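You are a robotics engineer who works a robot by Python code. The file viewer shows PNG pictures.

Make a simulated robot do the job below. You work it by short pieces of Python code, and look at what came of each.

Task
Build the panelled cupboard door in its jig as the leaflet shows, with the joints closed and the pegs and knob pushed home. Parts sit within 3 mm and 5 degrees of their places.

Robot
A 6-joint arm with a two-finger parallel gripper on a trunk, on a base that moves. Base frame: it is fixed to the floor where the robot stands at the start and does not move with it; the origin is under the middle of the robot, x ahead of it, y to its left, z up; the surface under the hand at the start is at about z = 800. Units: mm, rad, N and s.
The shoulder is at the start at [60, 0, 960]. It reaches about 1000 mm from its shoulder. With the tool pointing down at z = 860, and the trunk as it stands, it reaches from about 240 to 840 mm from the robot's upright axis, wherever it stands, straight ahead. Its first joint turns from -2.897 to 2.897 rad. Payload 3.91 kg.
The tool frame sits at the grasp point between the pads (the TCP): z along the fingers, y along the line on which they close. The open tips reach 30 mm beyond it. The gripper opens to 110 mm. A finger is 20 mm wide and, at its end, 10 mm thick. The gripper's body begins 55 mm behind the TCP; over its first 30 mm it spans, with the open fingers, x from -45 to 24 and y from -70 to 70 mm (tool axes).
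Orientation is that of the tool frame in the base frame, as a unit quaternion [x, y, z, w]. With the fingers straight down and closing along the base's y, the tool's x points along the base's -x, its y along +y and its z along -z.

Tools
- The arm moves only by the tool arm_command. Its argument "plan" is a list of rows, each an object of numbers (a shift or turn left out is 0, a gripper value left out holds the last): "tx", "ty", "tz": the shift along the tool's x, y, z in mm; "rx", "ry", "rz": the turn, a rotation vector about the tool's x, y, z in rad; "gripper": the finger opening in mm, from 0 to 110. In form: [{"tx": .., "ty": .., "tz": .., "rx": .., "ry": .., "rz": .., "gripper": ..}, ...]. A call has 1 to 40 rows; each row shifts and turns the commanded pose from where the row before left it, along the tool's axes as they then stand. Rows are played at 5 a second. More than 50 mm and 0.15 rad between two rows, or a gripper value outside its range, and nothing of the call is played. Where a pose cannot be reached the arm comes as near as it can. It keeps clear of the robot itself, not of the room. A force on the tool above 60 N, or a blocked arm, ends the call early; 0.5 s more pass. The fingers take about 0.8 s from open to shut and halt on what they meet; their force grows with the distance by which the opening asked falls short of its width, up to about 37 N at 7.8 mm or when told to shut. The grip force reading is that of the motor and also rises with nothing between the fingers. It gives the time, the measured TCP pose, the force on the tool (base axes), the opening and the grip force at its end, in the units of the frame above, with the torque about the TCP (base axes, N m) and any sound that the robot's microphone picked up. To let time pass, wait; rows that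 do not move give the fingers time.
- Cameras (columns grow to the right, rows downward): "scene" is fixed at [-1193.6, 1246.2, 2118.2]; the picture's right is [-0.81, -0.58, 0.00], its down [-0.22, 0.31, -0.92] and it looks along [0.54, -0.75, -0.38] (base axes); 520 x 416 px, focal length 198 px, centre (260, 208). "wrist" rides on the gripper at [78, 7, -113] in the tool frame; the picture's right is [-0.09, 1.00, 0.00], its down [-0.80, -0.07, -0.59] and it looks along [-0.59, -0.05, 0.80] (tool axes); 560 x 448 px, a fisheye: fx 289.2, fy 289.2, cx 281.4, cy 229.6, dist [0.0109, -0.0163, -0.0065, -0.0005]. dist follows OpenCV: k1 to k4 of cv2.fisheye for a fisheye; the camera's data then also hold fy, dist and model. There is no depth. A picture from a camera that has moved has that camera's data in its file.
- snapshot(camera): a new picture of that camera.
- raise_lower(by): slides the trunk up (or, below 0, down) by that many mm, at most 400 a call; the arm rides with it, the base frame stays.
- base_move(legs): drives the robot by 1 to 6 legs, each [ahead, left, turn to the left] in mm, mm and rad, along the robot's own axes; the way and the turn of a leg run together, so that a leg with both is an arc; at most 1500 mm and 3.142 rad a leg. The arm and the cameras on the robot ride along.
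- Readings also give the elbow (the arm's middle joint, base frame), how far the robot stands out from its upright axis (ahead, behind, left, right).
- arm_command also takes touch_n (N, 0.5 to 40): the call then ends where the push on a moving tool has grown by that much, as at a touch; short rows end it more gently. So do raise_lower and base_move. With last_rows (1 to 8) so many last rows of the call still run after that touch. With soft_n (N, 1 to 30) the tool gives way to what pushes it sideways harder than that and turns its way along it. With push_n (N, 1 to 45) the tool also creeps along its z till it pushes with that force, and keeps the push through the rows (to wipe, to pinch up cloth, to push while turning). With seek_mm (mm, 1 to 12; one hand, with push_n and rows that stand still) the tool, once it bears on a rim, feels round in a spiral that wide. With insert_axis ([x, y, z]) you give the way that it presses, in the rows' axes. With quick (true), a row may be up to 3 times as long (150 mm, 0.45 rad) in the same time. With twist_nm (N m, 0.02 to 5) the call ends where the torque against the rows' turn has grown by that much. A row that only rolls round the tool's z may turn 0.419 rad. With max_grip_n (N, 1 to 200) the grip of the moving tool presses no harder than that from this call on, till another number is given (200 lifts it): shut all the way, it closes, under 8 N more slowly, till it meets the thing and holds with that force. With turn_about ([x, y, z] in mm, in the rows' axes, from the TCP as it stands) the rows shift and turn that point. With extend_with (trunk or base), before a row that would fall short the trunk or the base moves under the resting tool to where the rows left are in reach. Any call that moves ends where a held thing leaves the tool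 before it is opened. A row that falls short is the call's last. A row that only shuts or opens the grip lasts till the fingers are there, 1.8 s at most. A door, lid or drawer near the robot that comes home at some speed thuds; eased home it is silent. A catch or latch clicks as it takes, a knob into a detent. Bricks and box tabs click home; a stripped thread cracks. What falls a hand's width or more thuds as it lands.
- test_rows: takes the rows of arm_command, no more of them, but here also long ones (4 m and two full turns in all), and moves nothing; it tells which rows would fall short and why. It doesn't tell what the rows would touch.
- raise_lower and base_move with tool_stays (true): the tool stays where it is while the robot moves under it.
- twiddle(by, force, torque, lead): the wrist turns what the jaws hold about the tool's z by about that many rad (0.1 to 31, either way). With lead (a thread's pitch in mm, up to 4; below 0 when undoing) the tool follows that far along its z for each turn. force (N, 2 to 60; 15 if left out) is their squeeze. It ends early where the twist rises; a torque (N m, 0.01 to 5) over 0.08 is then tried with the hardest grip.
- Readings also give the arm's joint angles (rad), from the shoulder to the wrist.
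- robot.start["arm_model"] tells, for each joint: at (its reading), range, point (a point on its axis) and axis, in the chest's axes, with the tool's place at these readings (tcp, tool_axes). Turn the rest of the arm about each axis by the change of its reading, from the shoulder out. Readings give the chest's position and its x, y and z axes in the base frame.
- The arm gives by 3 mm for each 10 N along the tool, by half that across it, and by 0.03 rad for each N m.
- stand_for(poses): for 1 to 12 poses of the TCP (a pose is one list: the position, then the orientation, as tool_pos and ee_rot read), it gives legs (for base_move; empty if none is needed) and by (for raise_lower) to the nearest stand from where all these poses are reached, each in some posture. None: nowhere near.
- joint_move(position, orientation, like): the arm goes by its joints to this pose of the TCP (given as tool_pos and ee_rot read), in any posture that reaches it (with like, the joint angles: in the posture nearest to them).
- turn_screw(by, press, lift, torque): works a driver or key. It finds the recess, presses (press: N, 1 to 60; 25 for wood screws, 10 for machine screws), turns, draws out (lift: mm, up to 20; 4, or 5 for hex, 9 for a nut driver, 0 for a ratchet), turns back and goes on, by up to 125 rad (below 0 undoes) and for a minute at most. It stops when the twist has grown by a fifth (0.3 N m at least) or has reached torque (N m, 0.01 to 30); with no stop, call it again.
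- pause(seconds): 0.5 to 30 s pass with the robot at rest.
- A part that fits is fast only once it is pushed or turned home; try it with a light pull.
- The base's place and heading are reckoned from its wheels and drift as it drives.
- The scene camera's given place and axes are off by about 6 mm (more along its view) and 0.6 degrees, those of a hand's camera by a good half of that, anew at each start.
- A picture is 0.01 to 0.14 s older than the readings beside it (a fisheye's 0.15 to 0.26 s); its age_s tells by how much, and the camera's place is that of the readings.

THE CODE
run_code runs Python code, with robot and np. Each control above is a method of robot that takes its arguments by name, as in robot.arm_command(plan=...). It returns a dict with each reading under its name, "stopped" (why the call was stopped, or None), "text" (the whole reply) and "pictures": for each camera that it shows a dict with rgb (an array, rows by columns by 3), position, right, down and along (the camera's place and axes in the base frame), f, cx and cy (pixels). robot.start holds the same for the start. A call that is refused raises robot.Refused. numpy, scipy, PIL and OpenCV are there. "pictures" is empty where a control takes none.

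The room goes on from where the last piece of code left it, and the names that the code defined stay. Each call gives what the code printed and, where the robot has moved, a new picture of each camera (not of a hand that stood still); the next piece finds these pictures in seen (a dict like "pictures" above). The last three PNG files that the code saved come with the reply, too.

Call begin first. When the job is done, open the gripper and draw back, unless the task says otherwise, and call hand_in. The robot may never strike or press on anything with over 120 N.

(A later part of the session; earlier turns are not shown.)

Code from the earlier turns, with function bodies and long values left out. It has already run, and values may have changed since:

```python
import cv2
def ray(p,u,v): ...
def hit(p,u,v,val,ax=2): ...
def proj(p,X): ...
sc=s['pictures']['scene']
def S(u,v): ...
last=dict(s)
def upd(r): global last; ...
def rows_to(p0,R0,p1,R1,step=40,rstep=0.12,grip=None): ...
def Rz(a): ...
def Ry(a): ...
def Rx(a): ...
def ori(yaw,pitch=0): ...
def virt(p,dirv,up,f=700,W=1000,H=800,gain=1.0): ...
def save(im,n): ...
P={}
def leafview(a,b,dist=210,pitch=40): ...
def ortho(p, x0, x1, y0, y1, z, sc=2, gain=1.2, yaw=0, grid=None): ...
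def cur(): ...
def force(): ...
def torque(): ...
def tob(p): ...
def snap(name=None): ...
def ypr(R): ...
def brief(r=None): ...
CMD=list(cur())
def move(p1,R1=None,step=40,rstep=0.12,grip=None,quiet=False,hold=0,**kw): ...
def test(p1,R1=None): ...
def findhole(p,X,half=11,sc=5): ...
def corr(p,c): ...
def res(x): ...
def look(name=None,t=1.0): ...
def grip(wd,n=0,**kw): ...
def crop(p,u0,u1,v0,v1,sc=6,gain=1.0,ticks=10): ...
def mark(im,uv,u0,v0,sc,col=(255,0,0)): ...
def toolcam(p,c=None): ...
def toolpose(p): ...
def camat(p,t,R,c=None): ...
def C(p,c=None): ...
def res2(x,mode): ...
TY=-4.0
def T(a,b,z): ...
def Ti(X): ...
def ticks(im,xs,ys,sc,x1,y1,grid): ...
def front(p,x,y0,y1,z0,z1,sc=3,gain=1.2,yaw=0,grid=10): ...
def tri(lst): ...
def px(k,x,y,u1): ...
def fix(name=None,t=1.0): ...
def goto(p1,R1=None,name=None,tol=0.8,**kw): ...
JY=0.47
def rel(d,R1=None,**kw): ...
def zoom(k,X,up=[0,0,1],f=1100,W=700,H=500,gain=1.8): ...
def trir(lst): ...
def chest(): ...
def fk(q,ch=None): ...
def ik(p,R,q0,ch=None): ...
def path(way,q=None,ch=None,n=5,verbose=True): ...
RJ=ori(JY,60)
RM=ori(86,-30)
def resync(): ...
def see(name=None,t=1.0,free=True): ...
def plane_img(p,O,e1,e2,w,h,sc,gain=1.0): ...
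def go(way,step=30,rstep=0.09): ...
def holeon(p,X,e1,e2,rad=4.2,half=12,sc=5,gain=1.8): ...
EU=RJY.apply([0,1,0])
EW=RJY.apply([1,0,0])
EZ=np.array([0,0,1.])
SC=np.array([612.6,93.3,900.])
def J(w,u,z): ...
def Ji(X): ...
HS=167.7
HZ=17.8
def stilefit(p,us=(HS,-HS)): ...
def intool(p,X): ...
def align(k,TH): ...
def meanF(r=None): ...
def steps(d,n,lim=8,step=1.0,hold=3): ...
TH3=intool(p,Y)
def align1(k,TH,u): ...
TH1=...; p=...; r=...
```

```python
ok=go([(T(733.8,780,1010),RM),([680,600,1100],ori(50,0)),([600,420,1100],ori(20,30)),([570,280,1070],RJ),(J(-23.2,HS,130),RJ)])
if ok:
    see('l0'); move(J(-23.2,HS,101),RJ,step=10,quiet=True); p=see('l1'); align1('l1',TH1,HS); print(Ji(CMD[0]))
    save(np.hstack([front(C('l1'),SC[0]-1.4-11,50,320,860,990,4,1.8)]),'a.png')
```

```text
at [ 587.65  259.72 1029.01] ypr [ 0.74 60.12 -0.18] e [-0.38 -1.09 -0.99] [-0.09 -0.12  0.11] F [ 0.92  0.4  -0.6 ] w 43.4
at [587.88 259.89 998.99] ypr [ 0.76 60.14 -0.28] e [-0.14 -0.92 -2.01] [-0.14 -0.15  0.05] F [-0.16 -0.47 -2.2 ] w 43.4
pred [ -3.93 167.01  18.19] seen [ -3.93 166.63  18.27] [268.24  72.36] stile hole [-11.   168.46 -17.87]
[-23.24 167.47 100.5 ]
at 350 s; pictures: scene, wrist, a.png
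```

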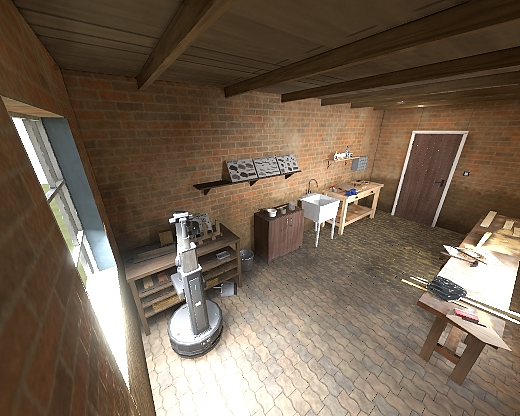

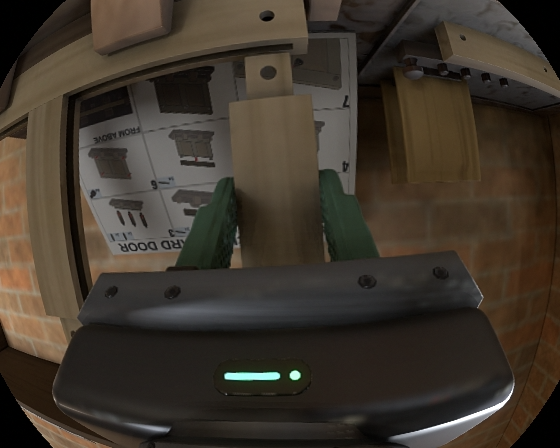

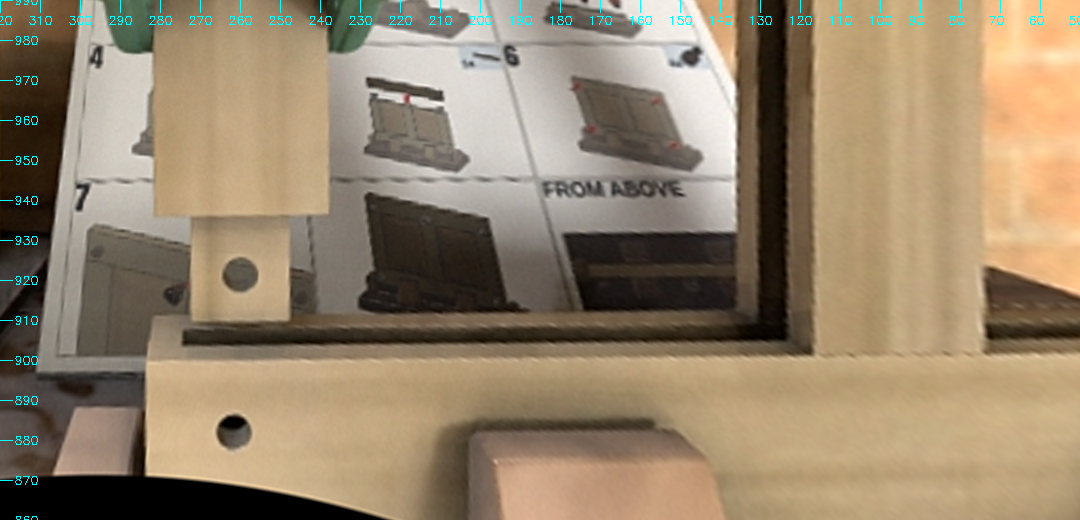

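```python
rel([0,1.7,-3],step=2,quiet=True); see('l2',free=False); align1('l2',TH1,HS)
steps([0,0,-4],8,lim=5)
```

```text
at [588.38 261.77 995.91] ypr [ 0.74 60.12 -0.11] e [ 0.39 -0.51 -1.58] [-0.02 -0.09  0.16] F [ 0.44  0.25 -1.1 ] w 43.4
pred [ -3.45 169.05  15.11] seen [ -3.45 168.74  15.09] [268.35  72.2 ] stile hole [-11.   169.1  -17.84]
cmd [587.99 262.27 993.5 ] pos [589.43 261.86 992.6 ] F [-0.76  0.25 -0.8 ] T [ 0.01  0.03 -0.03] w 43.4 
cmd [587.99 262.27 989.5 ] pos [588.41 261.11 986.4 ] F [ 0.34 -0.05 -0.81] T [0.01 0.01 0.02] w 43.4 
cmd [587.99 262.27 985.5 ] pos [588.16 260.6  983.4 ] F [-0.06  0.87 -0.35] T [0.11 0.01 0.01] w 43.4 
cmd [587.99 262.27 981.5 ] pos [588.39 261.84 979.7 ] F [ 0.17  0.63 -0.62] T [ 0.04 -0.02 -0.01] w 43.4 
cmd [587.99 262.27 977.5 ] pos [588.86 261.36 975.4 ] F [-0.2   1.48 -0.82] T [0.09 0.04 0.06] w 43.4 
cmd [587.99 262.27 973.5 ] pos [588.76 261.33 970.6 ] F [ 0.1   0.32 -0.66] T [ 0.03 -0.01  0.  ] w 43.4 
cmd [587.99 262.27 969.5 ] pos [589.58 260.44 967.2 ] F [ 0.44  0.4  -0.61] T [0.04 0.02 0.02] w 43.4 
cmd [587.99 262.27 965.5 ] pos [588.23 262.63 963.4 ] F [ 0.08 -0.87 -0.67] T [-0.01  0.04 -0.05] w 43.0
at 364 s; pictures: scene, wrist
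```

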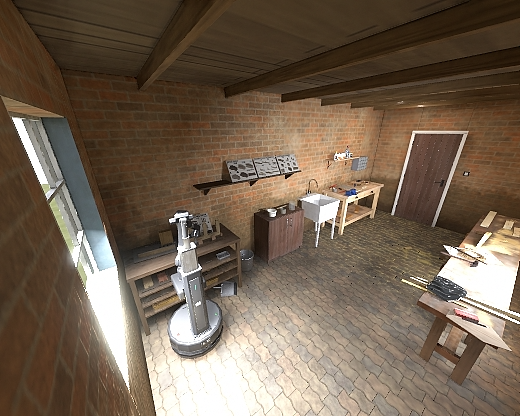

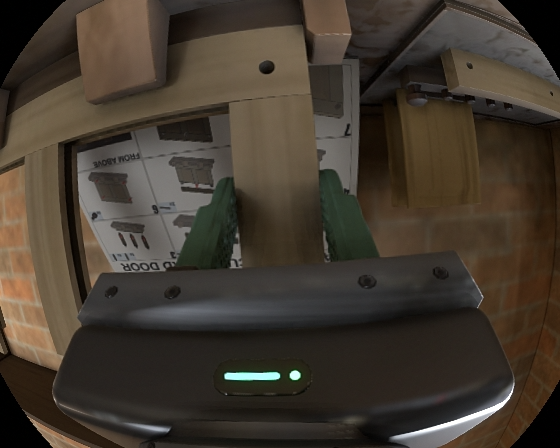

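```python
steps([0,0,-1.5],5,lim=11,step=0.5)
p=see('l3',free=False)
rel([0,0,4.5],step=1,hold=2); grip(75,1)
rel([-70,0,40],step=15,quiet=True); see('l4')
move([480,93,1090],ori(0,60),quiet=True,grip=110); p=see('f1')
save(front(C('f1'),601.6,-130,320,850,1110,3,1.6),'a.png')
```

```text
cmd [587.99 262.27 964.  ] pos [588.11 262.69 963.4 ] F [-0.21 -1.65  1.55] T [-0.08 -0.02 -0.05] w 43.0 
cmd [587.99 262.27 962.5 ] pos [588.08 262.79 964.2 ] F [ 1.02 -1.12  6.74] T [-0.   -0.12 -0.05] w 43.0 
cmd [587.99 262.27 961.  ] pos [587.95 262.85 964.2 ] F [ 0.22 -2.03  9.67] T [ 0.02 -0.17 -0.05] w 43.0 
cmd [587.99 262.27 959.5 ] pos [587.63 262.85 964.1 ] F [ 0.13 -1.98 14.81] T [ 0.04 -0.22 -0.04] w 43.0 
at [587.29 262.4  963.4 ] ypr [ 0.41 60.87 -0.02] e [-0.7   0.12  3.9 ] [ 0.03 -0.83 -0.09] F [ 0.14 -2.06 14.5 ] w 43.0
t 371.8 pos [588.49 263.13 964.5 ] ypr [ 0.74 60.18 -0.51] F [-0.2  -1.64  0.7 ] T [-0.05 -0.02 -0.05] w 43.0 gf 36.5 
   | mean force: [-0.12, -2.16, 1.5]
t 373.0 pos [588.36 262.88 963.1 ] ypr [ 0.43 60.07  0.07] F [-0.47  0.16  0.7 ] T [0.   0.05 0.03] w 75.2 gf 0.1 
   | mean force: [-0.23, -0.75, 0.36]
at [ 517.73  261.99 1003.24] ypr [ 0.46 60.06  0.  ] e [-0.26 -0.29 -0.76] [ 0.04 -0.03 -0.02] F [-0.19  0.57 -0.9 ] w 75.2
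at [ 478.69   92.91 1088.93] ypr [-0.36 59.99  0.47] e [-1.31 -0.09 -1.07] [0.24 0.01 0.05] F [ 0.6  -0.23 -0.2 ] w 109.9
at 378 s; pictures: scene, wrist, a.png
```

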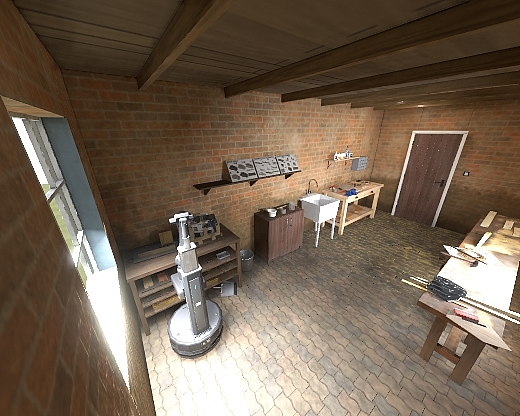

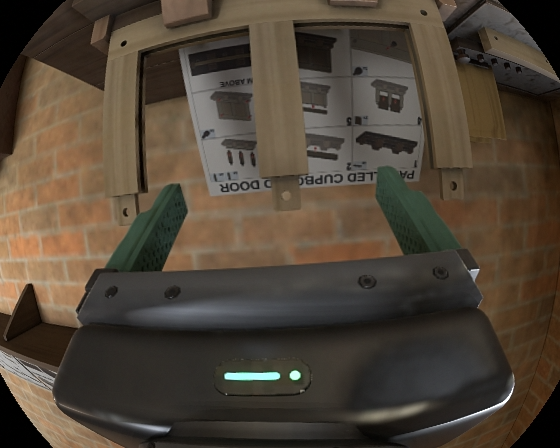

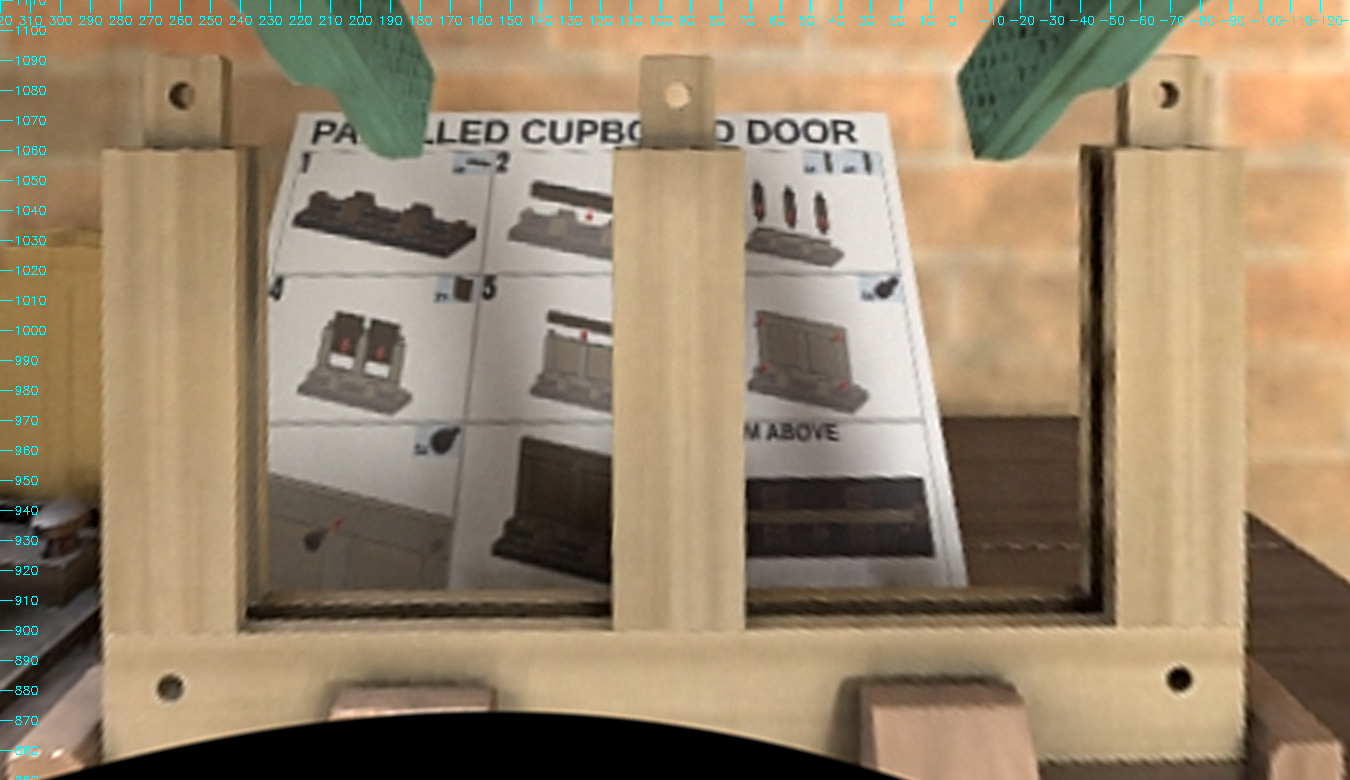

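```python
ok=go([([520,300,1130],ori(0,40)),([700,520,1100],ori(-20,10)),(T(833,690,1000),ori(-94,25))])
see('pa1')
ok=go([(T(833,660,1080),ori(-94,0)),(T(833,560,1060),ori(-94,0))]); see('pa2')
save(np.hstack([zoom('pa1',T(833,625,900),f=800,W=600,H=900,gain=2.0)['rgb'],ortho(C('pa2'),770,900,470,650,982,5,2,TY,10).transpose(1,0,2)[:,::-1]]),'a.png')
```

```text
at [880.22 629.8  998.78] ypr [-94.1   25.02   0.24] e [ 1.12 -0.41 -1.22] [-0.04 -0.22 -0.  ] F [-0.19 -0.38 -0.3 ] w 109.9
at [ 871.54  499.92 1058.73] ypr [-93.88   0.18   0.01] e [ 1.51 -0.6  -1.27] [-0.18  0.    0.12] F [0.41 0.03 0.3 ] w 109.9
at 392 s; pictures: scene, wrist, a.png
```

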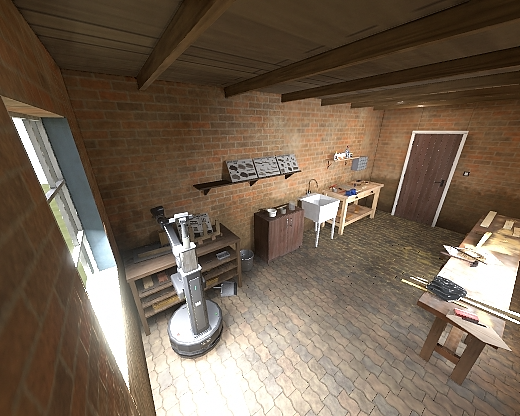

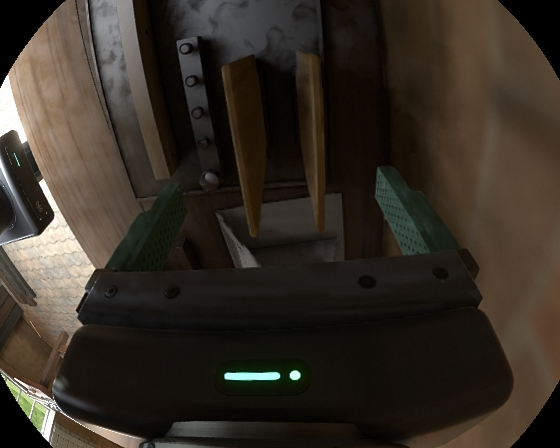

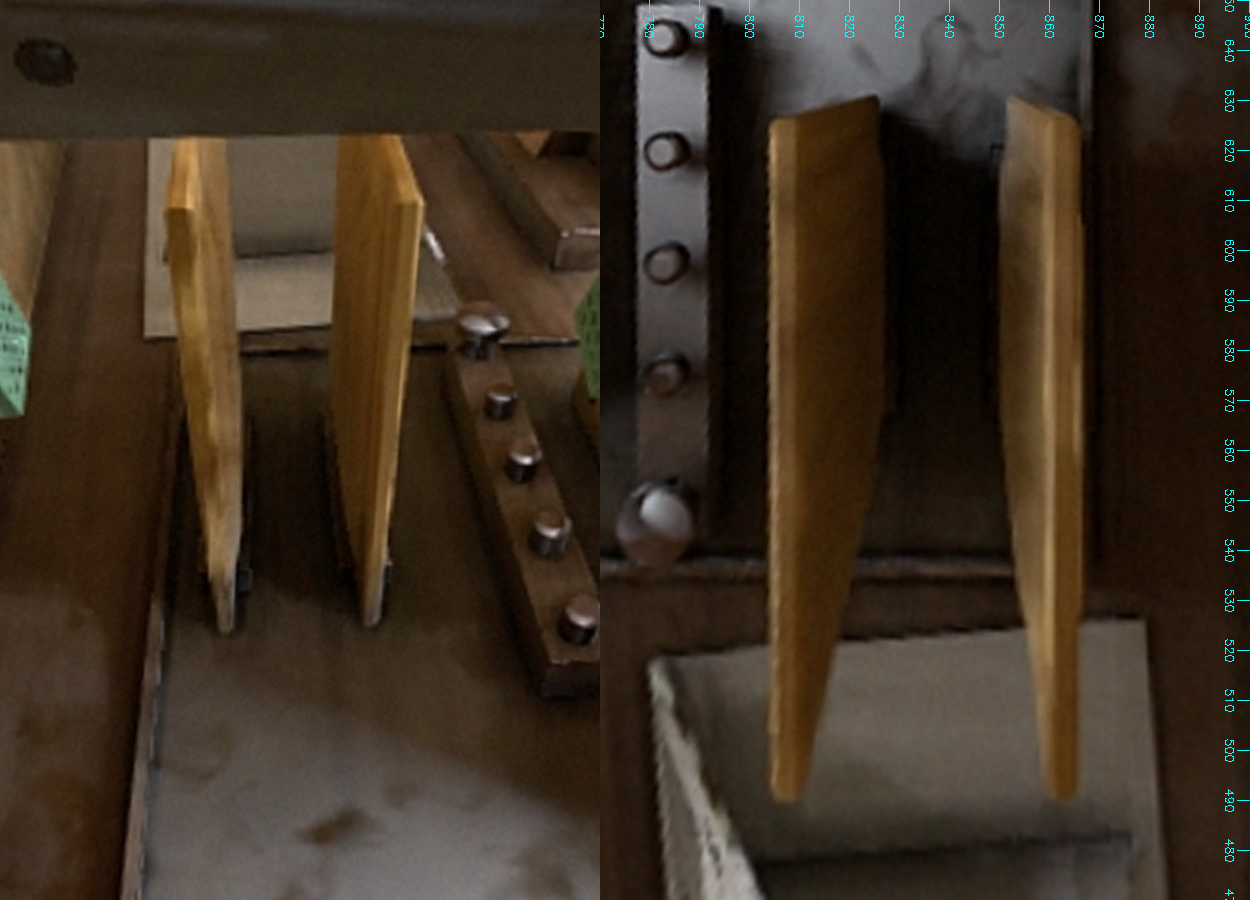

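```python
save(np.hstack([front(C('p1'),803.5,470,650,790,1000,4,2,TY),front(C('p2'),803.5,470,650,790,1000,4,2,TY)]),'a.png')
def side(p,y,x0,x1,z0,z1,sc=3,gain=1.2,yaw=0,grid=10):
    # seen from the left (+y): right = -x
    e1=Rz(yaw).apply([-1,0,0]); O=Rz(yaw).apply([x1,y,z1])
    im=plane_img(p,O,e1,np.array([0,0,-1.]),x1-x0,z1-z0,sc,gain).copy()
    for z in range(int(np.ceil(z0/grid)*grid),int(z1)+1,grid):
        vv=int(round((z1-z)*sc)); cv2.line(im,(0,vv),(12,vv),(0,255,255),1); cv2.putText(im,str(z),(14,vv+4),0,0.4,(0,255,255),1)
    for x in range(int(np.ceil(x0/grid)*grid),int(x1)+1,grid):
        uu=int(round((x1-x)*sc)); cv2.line(im,(uu,0),(uu,12),(0,255,255),1); cv2.putText(im,str(x),(uu-12,24),0,0.4,(0,255,255),1)
    return im
save(np.hstack([side(C('pa1'),626.5,780,890,790,1000,4,2,TY),side(C('p3'),626.5,780,890,790,1000,4,2,TY)]),'b.png')
print(Ti(C('p1')['position']),Ti(C('pa1')['position']),Ti(C('pa2')['position']))
```

```text
[ 530.47  556.3  1115.61] [ 842.65  805.9  1068.71] [ 843.13  635.64 1170.98]
at 392 s; pictures: a.png, b.png
```

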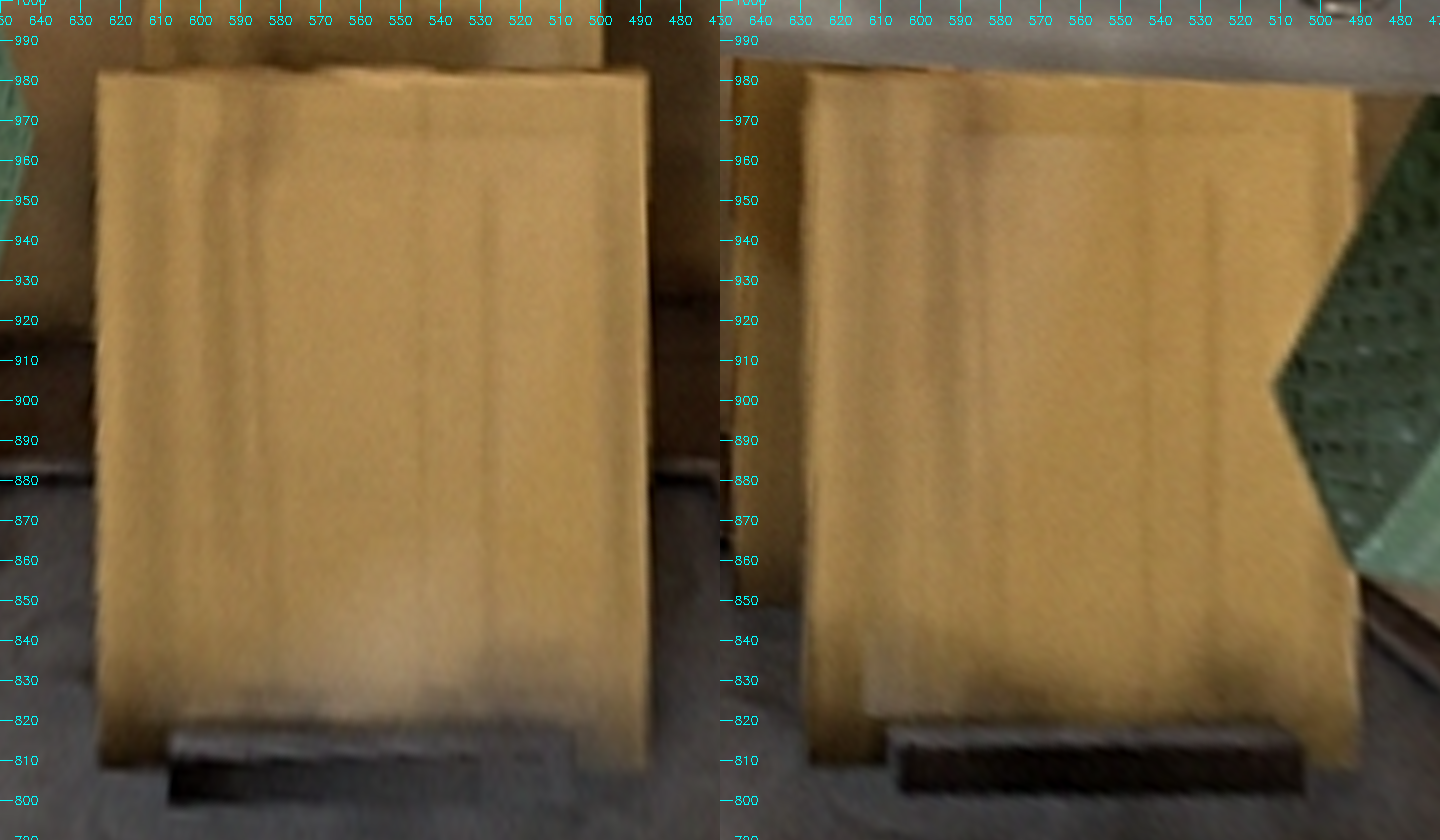

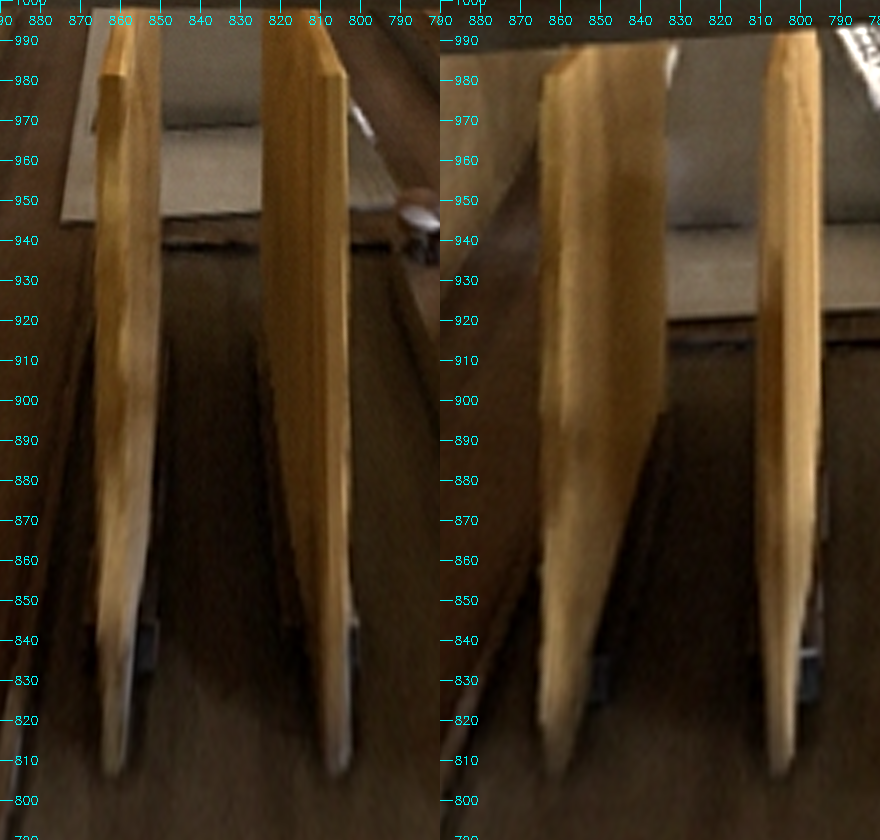

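```python
r=upd(robot.raise_lower(by=150)); resync(); brief(); print(last['trunk travel left (down, up)'], last['chest position'])
see()
PA1=T(806.3,557.5,967); PA2=T(862,557.5,967)
for yaw in (-90,90):
    print(yaw)
    path([(PA1+[0,0,100],ori(yaw-4,0)),(PA1,ori(yaw-4,0)),(PA2,ori(yaw-4,0)),(PA2+[0,0,60],ori(yaw-4,0)),([700,480,1200],ori(yaw,0)),([620,420,1270],ori(yaw,0)),(J(0,84,370),ori(yaw,0)),(J(0,84,153),ori(yaw,0)),(J(0,-84,370),ori(yaw,0)),(J(0,-84,153),ori(yaw,0))],n=6)
```

```text
t 394.3 pos [ 871.04  499.94 1208.5 ] ypr [-93.86   0.25  -0.03] F [-0.7  -0.44  0.5 ] T [-0.03 -0.01 -0.01] w 109.9 gf 0.0 
[-525.0, 15.0] [255.7, 420.8, 1110.9]
at [ 871.17  499.79 1209.15] ypr [-93.89   0.22  -0.02] e [ 0.13 -0.15  0.65] [ 0.04 -0.01 -0.03] F [ 0.22 -0.35  0.7 ] w 109.9
-90
[ 843.  500. 1067.] [-94.  -0.   0.] q [-0.12  0.97  0.8   0.    1.37  1.77] err 0.0 min5 1.37 el [ 495.  522. 1393.] fe [ 837.  565. 1272.] wr [ 843.  500. 1272.]
[843. 500. 967.] [-94.  -0.   0.] q [-0.12  1.08  0.88  0.    1.18  1.77] err 0.0 min5 1.18 el [ 524.  525. 1356.] fe [ 837.  565. 1171.] wr [ 843.  500. 1172.]
[899. 496. 967.] [-94.  -0.   0.] q [-0.1   1.21  0.59  0.    1.34  1.75] err 0.0 min5 1.20 el [ 555.  523. 1304.] fe [ 893.  561. 1172.] wr [ 899.  496. 1172.]
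[ 899.  496. 1027.] [-94.  -0.   0.] q [-0.1   1.15  0.54  0.    1.45  1.75] err 0.0 min5 1.35 el [ 543.  522. 1327.] fe [ 893.  561. 1232.] wr [ 899.  496. 1232.]
[ 700.  480. 1200.] [-90.  -0.   0.] q [-0.11  0.53  1.18  0.    1.43  1.69] err 0.0 min5 1.38 el [ 345.  502. 1504.] fe [ 694.  545. 1405.] wr [ 700.  480. 1405.]
[ 620.  420. 1270.] [-90.  -0.   0.] q [0.   0.32 1.27 0.   1.55 1.58] err 0.0 min5 1.45 el [ 260.  482. 1531.] fe [ 621.  485. 1475.] wr [ 620.  420. 1475.]
[ 612.  177. 1270.] [-90.  -0.   0.] q [0.49 0.52 1.   0.   1.62 1.09] err 0.0 min5 1.56 el [ 321.  403. 1506.] fe [ 644.  234. 1475.] wr [ 612.  177. 1475.]
[ 612.  177. 1053.] [-90.  -0.   0.] q [0.49 0.69 1.37 0.   1.08 1.09] err 0.0 min5 1.08 el [ 381.  372. 1471.] fe [ 643.  234. 1257.] wr [ 612.  177. 1258.]
[ 613.    9. 1270.] [-90.  -0.   0.] q [0.73 0.82 0.5  0.   1.81 0.85] err 0.0 min5 1.19 el [ 384.  296. 1437.] fe [ 657.   57. 1475.] wr [ 613.    9. 1475.]
[ 613.    9. 1053.] [-90.  -0.   0.] q [0.73 0.92 0.94 0.   1.28 0.85] err 0.0 min5 1.28 el [ 407.  276. 1408.] fe [ 657.   57. 1258.] wr [ 613.    9. 1258.]
90
[ 843.  500. 1067.] [86. -0.  0.] q [-0.12  0.97  0.8   0.    1.37 -1.38] err 0.0 min5 1.37 el [ 495.  522. 1393.] fe [ 837.  565. 1272.] wr [ 843.  500. 1272.]
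[843. 500. 967.] [86. -0.  0.] q [-0.12  1.08  0.88  0.    1.18 -1.38] err 0.0 min5 1.18 el [ 524.  525. 1356.] fe [ 837.  565. 1171.] wr [ 843.  500. 1172.]
[899. 496. 967.] [86. -0.  0.] q [-0.1   1.21  0.59  0.    1.34 -1.39] err 0.0 min5 1.20 el [ 555.  523. 1304.] fe [ 893.  561. 1172.] wr [ 899.  496. 1172.]
[ 899.  496. 1027.] [86. -0.  0.] q [-0.1   1.15  0.54  0.    1.45 -1.39] err 0.0 min5 1.35 el [ 543.  522. 1327.] fe [ 893.  561. 1232.] wr [ 899.  496. 1232.]
[ 700.  480. 1200.] [90. -0.  0.] q [-0.11  0.53  1.18  0.    1.43 -1.45] err 0.0 min5 1.38 el [ 345.  502. 1504.] fe [ 694.  545. 1405.] wr [ 700.  480. 1405.]
[ 620.  420. 1270.] [90. -0.  0.] q [ 0.    0.32  1.27  0.    1.55 -1.56] err 0.0 min5 1.45 el [ 260.  482. 1531.] fe [ 621.  485. 1475.] wr [ 620.  420. 1475.]
[ 612.  177. 1270.] [90. -0.  0.] q [ 0.49  0.51  1.    0.    1.62 -2.05] err 0.0 min5 1.56 el [ 321.  403. 1506.] fe [ 644.  234. 1475.] wr [ 612.  177. 1475.]
[ 612.  177. 1053.] [90. -0.  0.] q [ 0.49  0.69  1.37  0.    1.08 -2.05] err 0.0 min5 1.08 el [ 381.  372. 1471.] fe [ 643.  234. 1257.] wr [ 612.  177. 1258.]
[ 613.    9. 1270.] [90. -0.  0.] q [ 0.73  0.82  0.5   0.    1.81 -2.29] err 0.0 min5 1.19 el [ 384.  296. 1437.] fe [ 657.   57. 1475.] wr [ 613.    9. 1475.]
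[ 613.    9. 1053.] [90. -0.  0.] q [ 0.73  0.92  0.94  0.    1.28 -2.29] err 0.0 min5 1.28 el [ 407.  276. 1408.] fe [ 657.   57. 1258.] wr [ 613.    9. 1258.]
at 395 s; pictures: scene, wrist
```

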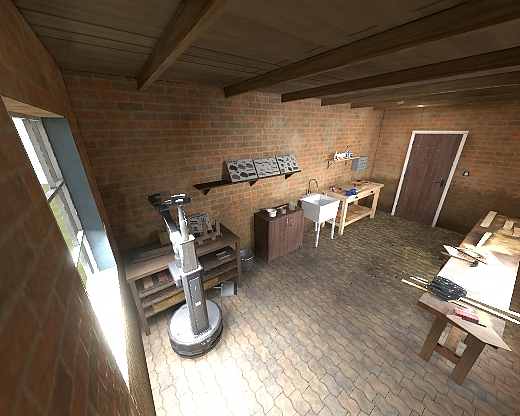

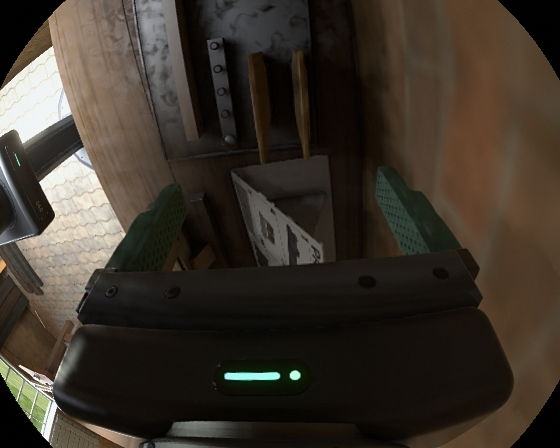

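```python
scb=tob(sc)
print('wall base',hit(C('pa2'),384,100,800))
for uv in [(193,186),(215,180),(207,194),(203,190),(300,170)]:
    print(uv,hit(scb,*uv,1000,0),hit(scb,*uv,820,0))
save(crop(dict(rgb=seen['scene']['rgb']),130,270,150,260,8,1.5),'b.png')
```

```text
wall base [1007.86  489.44  800.  ]
(193, 186) [1000.     36.68 1402.99] [ 820.     92.37 1454.07]
(215, 180) [1000.   -274.73 1435.55] [ 820.   -196.81 1484.3 ]
(207, 194) [1000.  -139.5 1258.8] [ 820.    -71.23 1320.18]
(203, 190) [1000.    -89.78 1325.44] [ 820.    -25.06 1382.06]
(300, 170) [ 1000.   -1979.39  1367.82] [  820.   -1779.71  1421.41]
at 395 s; pictures: b.png
```

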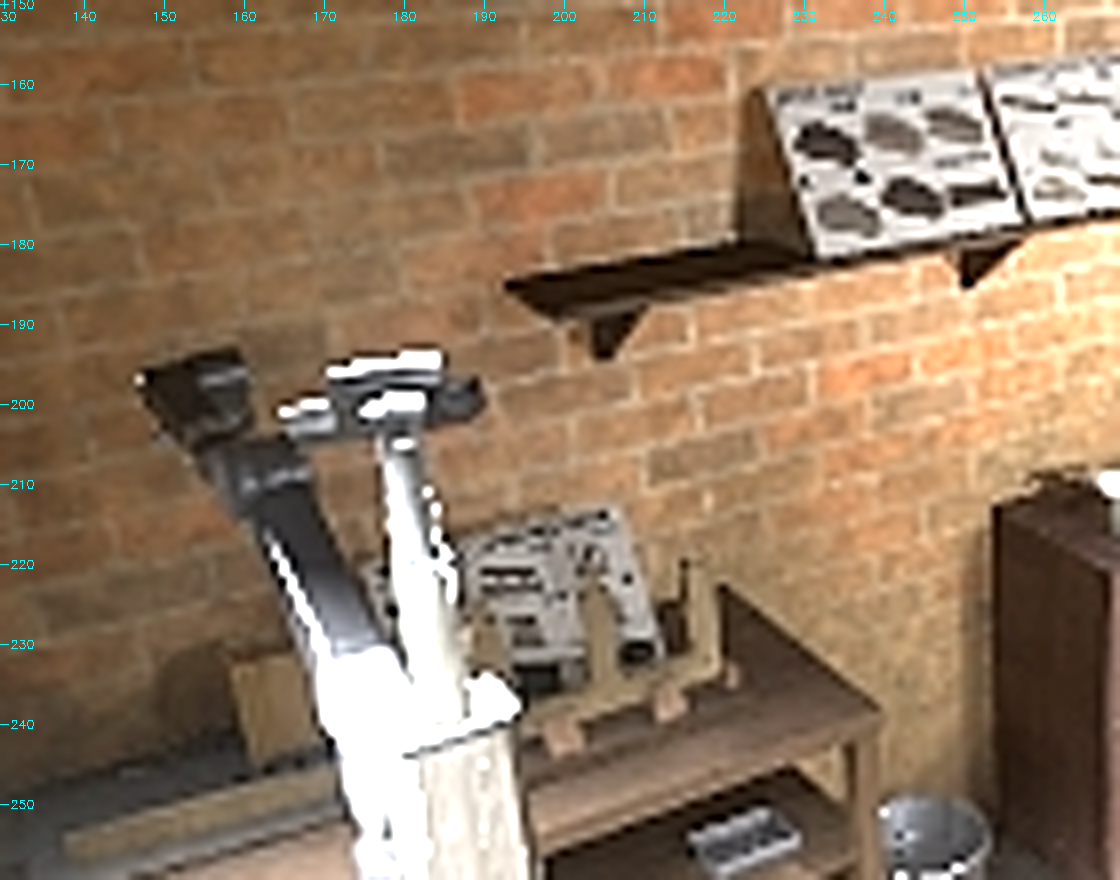

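```python
RV=ori(-90+JY,0)
ok=go([([700,460,1210],ori(-90,0)),(J(0,150,280),RV),(J(0,130,240),RV)]); see('v1')
go([(J(0,-40,240),RV)]); see('v2')
go([(J(0,-200,240),RV)]); see('v3')
def orthoJ(p,w0,w1,u0,u1,z,sc=8,gain=1.6,grid=10):
    im=plane_img(p,J(w1,u1,z),-EU,-EW,u1-u0,w1-w0,sc,gain).copy()
    for x in range(int(np.ceil(w0/grid)*grid),int(w1)+1,grid):
        vv=int(round((w1-x)*sc)); cv2.line(im,(0,vv),(12,vv),(0,255,255),1); cv2.putText(im,str(x),(14,vv+4),0,0.4,(0,255,255),1)
    for y in range(int(np.ceil(u0/grid)*grid),int(u1)+1,grid):
        uu=int(round((u1-y)*sc)); cv2.line(im,(uu,0),(uu,12),(0,255,255),1); cv2.putText(im,str(y),(uu-12,24),0,0.4,(0,255,255),1)
    return im
def frontJ(p,w,u0,u1,z0,z1,sc=8,gain=1.6,grid=10):
    im=plane_img(p,J(w,u1,z1),-EU,-EZ,u1-u0,z1-z0,sc,gain).copy()
    for x in range(int(np.ceil(z0/grid)*grid),int(z1)+1,grid):
        vv=int(round((z1-x)*sc)); cv2.line(im,(0,vv),(12,vv),(0,255,255),1); cv2.putText(im,str(x),(14,vv+4),0,0.4,(0,255,255),1)
    for y in range(int(np.ceil(u0/grid)*grid),int(u1)+1,grid):
        uu=int(round((u1-y)*sc)); cv2.line(im,(uu,0),(uu,12),(0,255,255),1); cv2.putText(im,str(y),(uu-12,24),0,0.4,(0,255,255),1)
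    return im
save(np.vstack([np.hstack([orthoJ(C(k),-20,20,u-30,u+30,z) for k,u in [('v1',168),('v2',0),('v3',-168)]]) for z in (160,190)]),'a.png')
for k in ['v1','v2','v3']: print(Ji(C(k)['position']))
```

```text
at [ 609.98  225.48 1138.91] ypr [-89.65  -0.05   0.08] e [-1.55  2.18 -1.09] [ 0.05 -0.08 -0.12] F [-0.69  0.2  -0.2 ] w 109.9
at [ 610.9    53.22 1138.01] ypr [-89.67  -0.13   0.06] e [-2.02 -0.08 -1.99] [ 0.13 -0.06 -0.14] F [ 0.09 -0.92  0.2 ] w 109.9
at [ 613.68 -107.16 1138.91] ypr [-89.73  -0.13   0.08] e [-0.56 -0.46 -1.09] [ 0.13 -0.08 -0.2 ] F [ 0.47 -0.16 -0.1 ] w 109.9
[  7.23 207.85 351.48]
[  6.8   35.42 350.68]
[   8.3  -124.99  351.58]
at 407 s; pictures: scene, wrist, a.png
```

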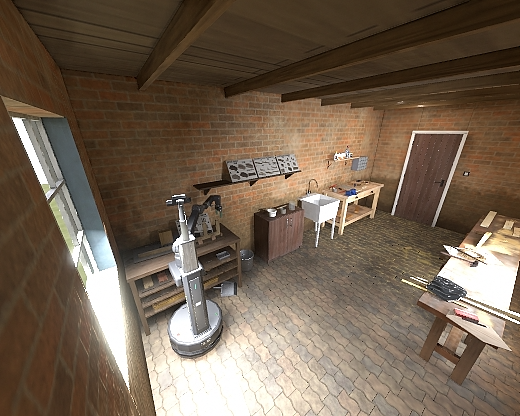

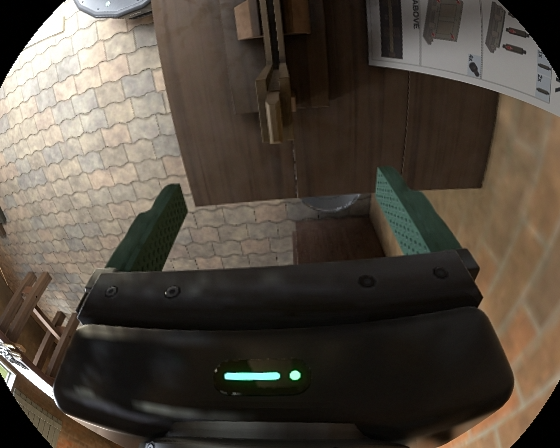

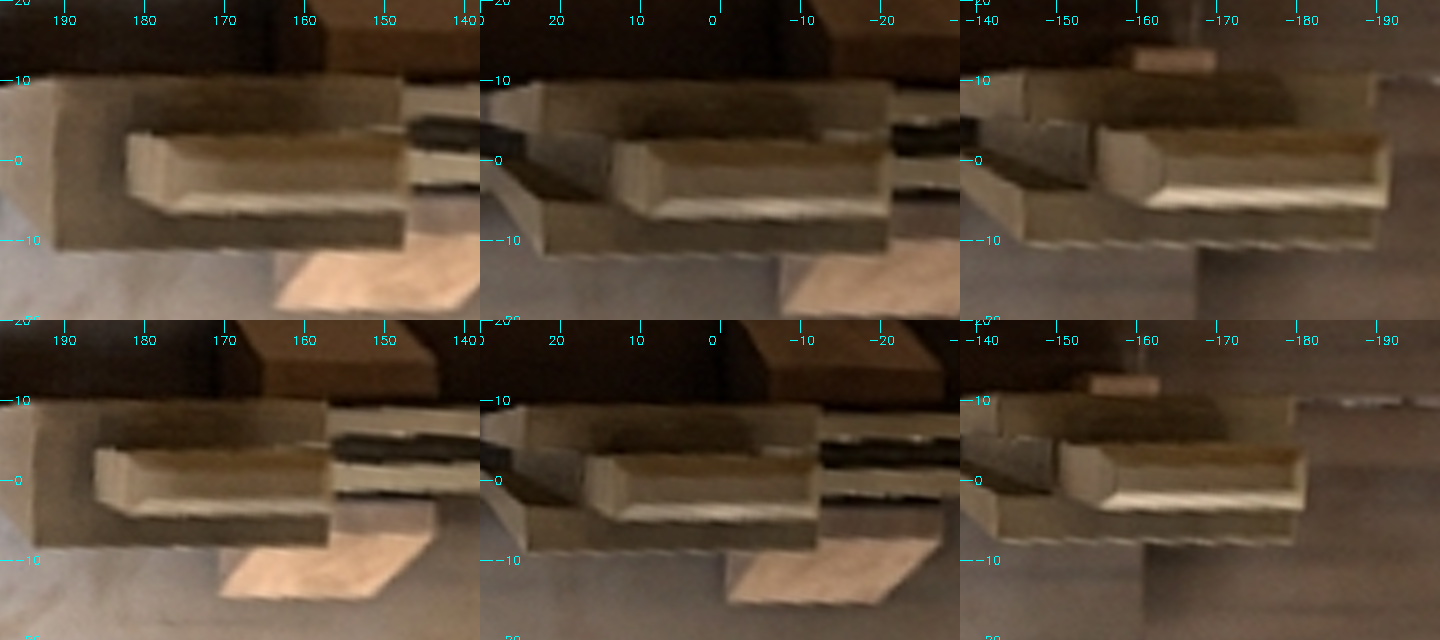

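```python
RPN=ori(-94,0)
ok=go([(J(0,-100,270),RV),([640,400,1180],ori(-90,0)),(PA1+[0,0,120],RPN)]); grip(36); see()
move(PA1+[0,0,55],RPN,step=15,quiet=True); see('n1')
save(np.vstack([ortho(C('n1'),780,835,470,650,981.5,7,2,TY,10)]),'a.png'); print(Ti(CMD[0]))
```

```text
t 415.4 pos [ 843.04  498.41 1089.1 ] ypr [-94.02   0.19  -0.13] F [-0.02  1.04 -0.3 ] T [ 0.03  0.02 -0.01] w 36.6 gf 0.1 
   | mean force: [0.06, -0.28, -0.08]
at [ 842.84  499.24 1087.87] ypr [-94.     0.1   -0.01] e [-0.39 -0.66  0.87] [-0.1   0.02 -0.  ] F [-0.57 -0.5   0.4 ] w 36.6
at [ 841.47  499.76 1021.85] ypr [-94.05   0.14  -0.12] e [-1.75 -0.14 -0.15] [-0.13  0.13 -0.05] F [-0.16 -0.16  0.  ] w 36.6
[ 805.87  557.44 1021.96]
at 419 s; pictures: scene, wrist, a.png
```

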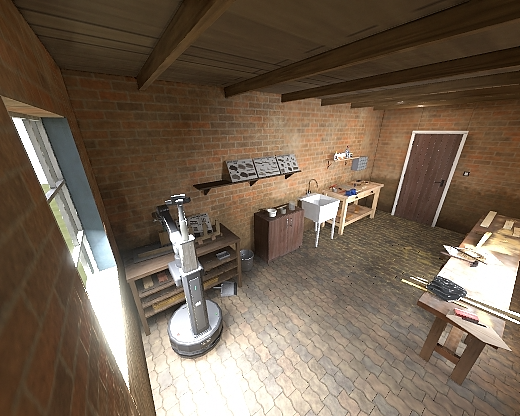

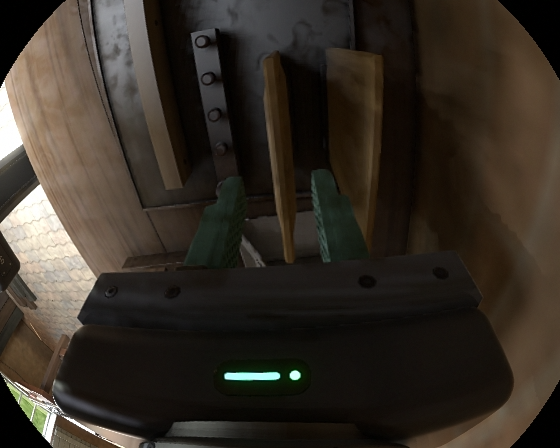

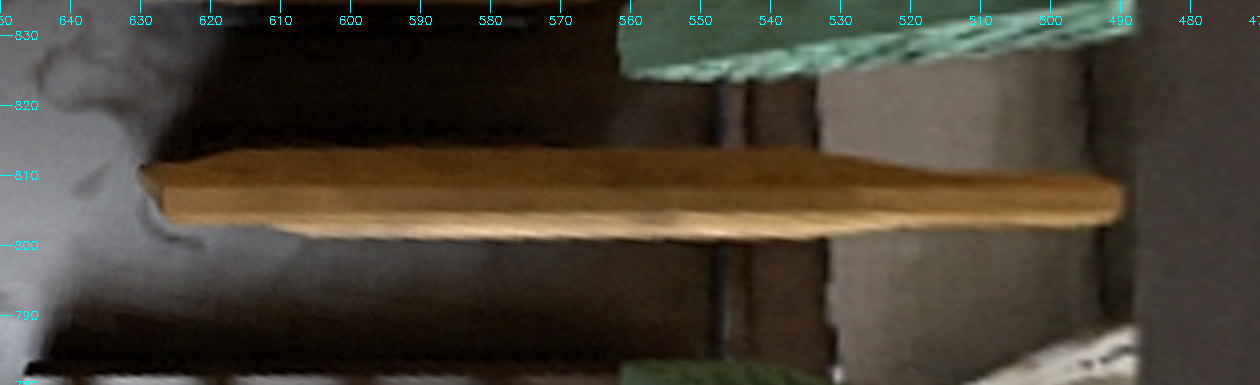

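```python
r=move(T(807.4,558.2,968),RPN,step=5,touch_n=4)
if not r['stopped']:
    see('n2',free=False); grip(0,2); see('n3',free=False); print(torque())
    steps([0,0,8],3,lim=6,step=2)
    see('n4',free=False)
```

```text
t 421.5 pos [842.69 501.13 968.9 ] ypr [-94.02   0.19  -0.13] F [-0.01 -0.95  0.6 ] T [ 0.   -0.01 -0.01] w 36.6 gf 0.1 
at [842.87 501.46 968.62] ypr [-94.01   0.09  -0.11] e [-1.5   0.94  0.62] [-0.08  0.11 -0.01] F [-0.47  0.16 -0.3 ] w 36.6
t 423.7 pos [843.   501.13 968.5 ] ypr [-93.92  -0.13  -0.19] F [-0.6   0.23  0.3 ] T [0.01 0.04 0.01] w 14.2 gf 37.4 
   | mean force: [-0.29, -0.07, 0.1]
at [842.87 501.41 968.13] ypr [-93.96  -0.11  -0.06] e [-1.5   0.89  0.13] [0.12 0.06 0.04] F [ 0.03 -0.41 -0.6 ] w 14.2
[0.03 0.04 0.02]
cmd [844.37 500.52 976.  ] pos [844.37 501.78 975.7 ] F [-0.23  0.65 -1.94] T [0.04 0.04 0.01] w 14.2 
cmd [844.37 500.52 984.  ] pos [844.55 500.58 984.9 ] F [-0.06  0.19 -2.09] T [0.01 0.01 0.  ] w 14.2 
cmd [844.37 500.52 992.  ] pos [844.22 499.32 991.6 ] F [ 0.05 -0.22 -1.56] T [-0.02 -0.02  0.01] w 14.2 
at [843.04 499.83 992.02] ypr [-94.01  -0.11  -0.01] e [-1.33 -0.69  0.02] [ 0.11  0.01 -0.01] F [ 0.28 -0.86 -3.1 ] w 14.2
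at 430 s; pictures: scene, wrist
```

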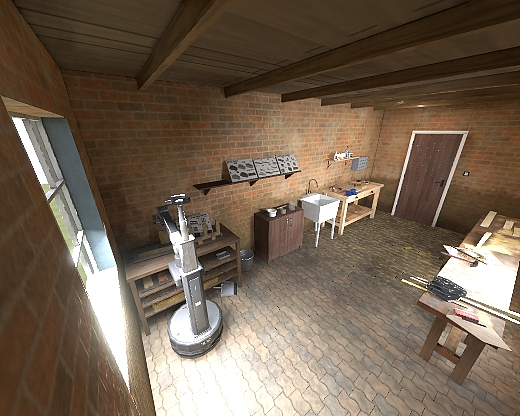

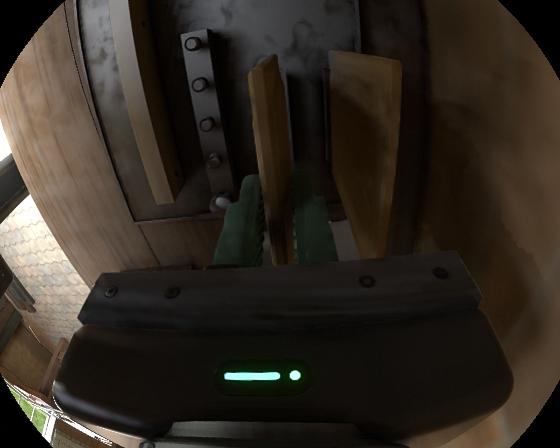

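```python
ok=go([(T(807,558,1080),RPN),([740,470,1200],ori(-92,0)),([620,420,1280],ori(-90,0)),(J(0,-84,378),RV)])
see('n5')
move(J(0,-84,358),RV,step=5,quiet=True); see('n6')
p=C('n6'); print(Ji(p['position']),Ji(CMD[0]))
save(np.hstack([orthoJ(p,-25,25,-50,30,z,10,1.8) for z in (195.5,160)]),'a.png')
save(crop(P['n6'],220,330,20,130,8,1.8),'b.png')
```

```text
at [ 613.62    8.22 1277.2 ] ypr [-89.71  -0.15  -0.05] e [ 0.33 -1.08 -0.8 ] [ 0.15  0.05 -0.18] F [-0.26 -0.82 -1.  ] w 14.2
at [ 612.06    9.44 1256.96] ypr [-89.75  -0.14  -0.03] e [-1.23  0.14 -1.04] [ 0.14  0.03 -0.22] F [ 0.35  0.22 -1.5 ] w 14.2
[  7.88  -8.39 469.63] [ -0.31 -83.96 357.74]
at 442 s; pictures: scene, wrist, a.png, b.png
```

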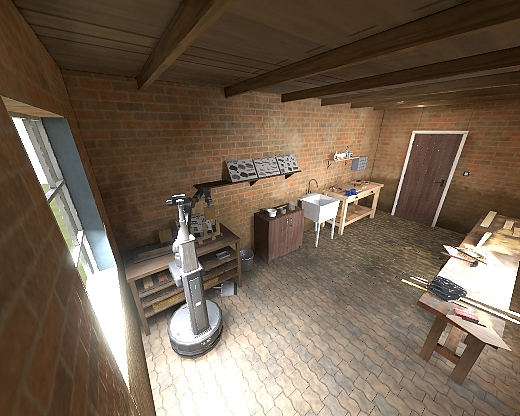

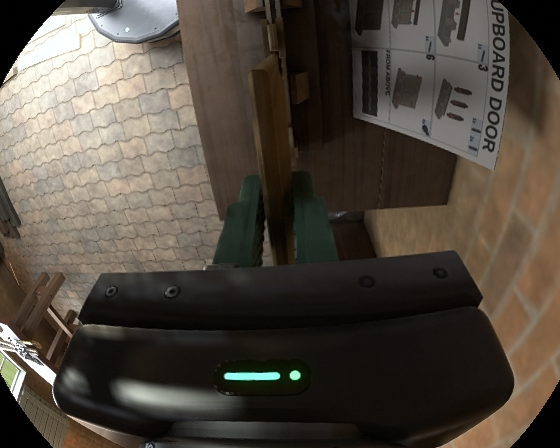

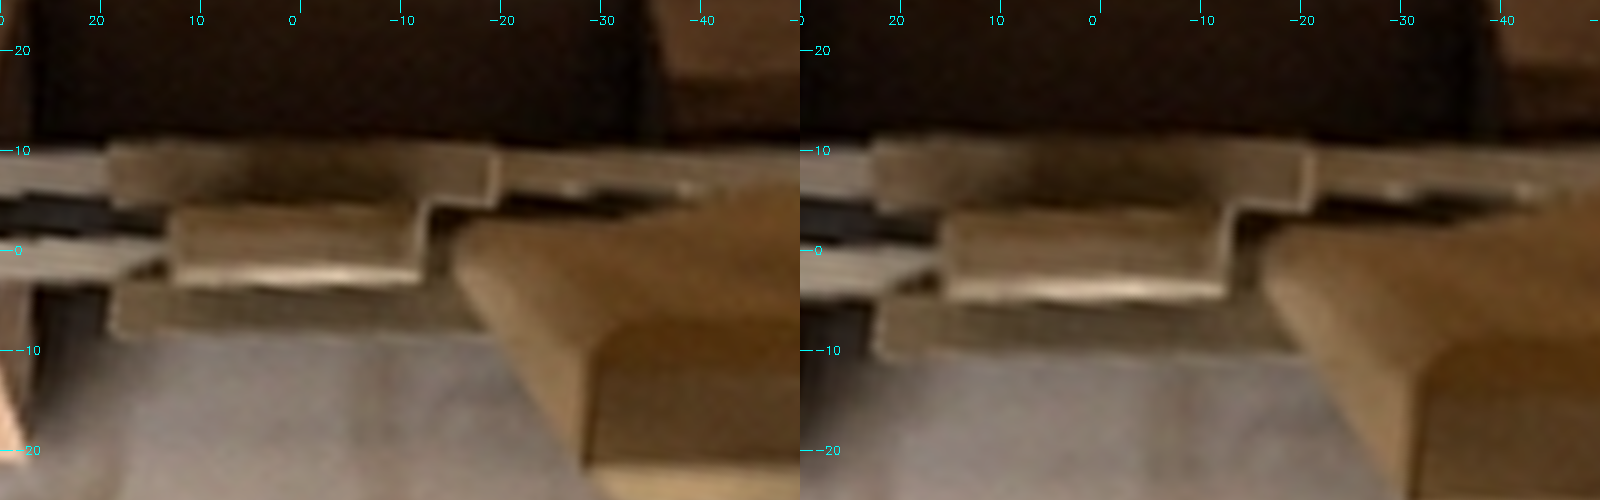

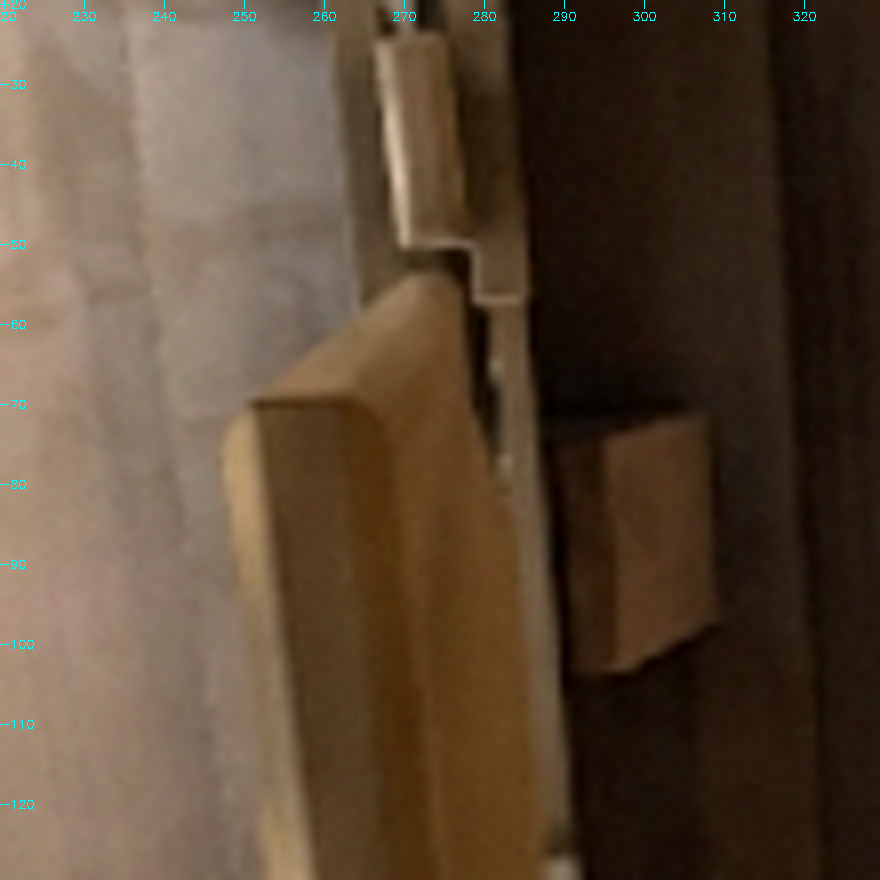

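```python
rel([0.2,0.4,0],quiet=True)
ok=steps([0,0,-6],5,lim=4,step=2)
see('n7',free=False); p=C('n7'); save(np.hstack([orthoJ(p,-25,25,-50,30,z,10,1.8) for z in (Ji(p['tcp'])[2]-162,160)]),'a.png')
```

```text
cmd [ 613.18    9.74 1251.74] pos [ 612.19   10.28 1250.5 ] F [-0.12  0.24 -1.97] T [0.05 0.02 0.01] w 14.2 
cmd [ 613.18    9.74 1245.74] pos [ 612.66    9.8  1244.7 ] F [-0.28 -0.08 -1.95] T [ 0.03 -0.    0.01] w 14.2 
cmd [ 613.18    9.74 1239.74] pos [ 612.34    9.17 1241.  ] F [ 0.19  0.16 -1.65] T [-0.    0.01 -0.01] w 14.2 
cmd [ 613.18    9.74 1233.74] pos [ 612.5    10.59 1233.8 ] F [ 0.11 -0.18 -2.32] T [-0.03  0.    0.03] w 14.2 
cmd [ 613.18    9.74 1227.74] pos [ 612.43    9.2  1227.1 ] F [ 0.13  0.01 -2.11] T [-0.01  0.03  0.03] w 14.2 
at [ 611.92    9.53 1227.67] ypr [-89.69  -0.12  -0.07] e [-1.26 -0.21 -0.07] [ 0.08  0.06 -0.1 ] F [-0.26 -0.82 -2.4 ] w 14.2
at 450 s; pictures: scene, wrist, a.png
```

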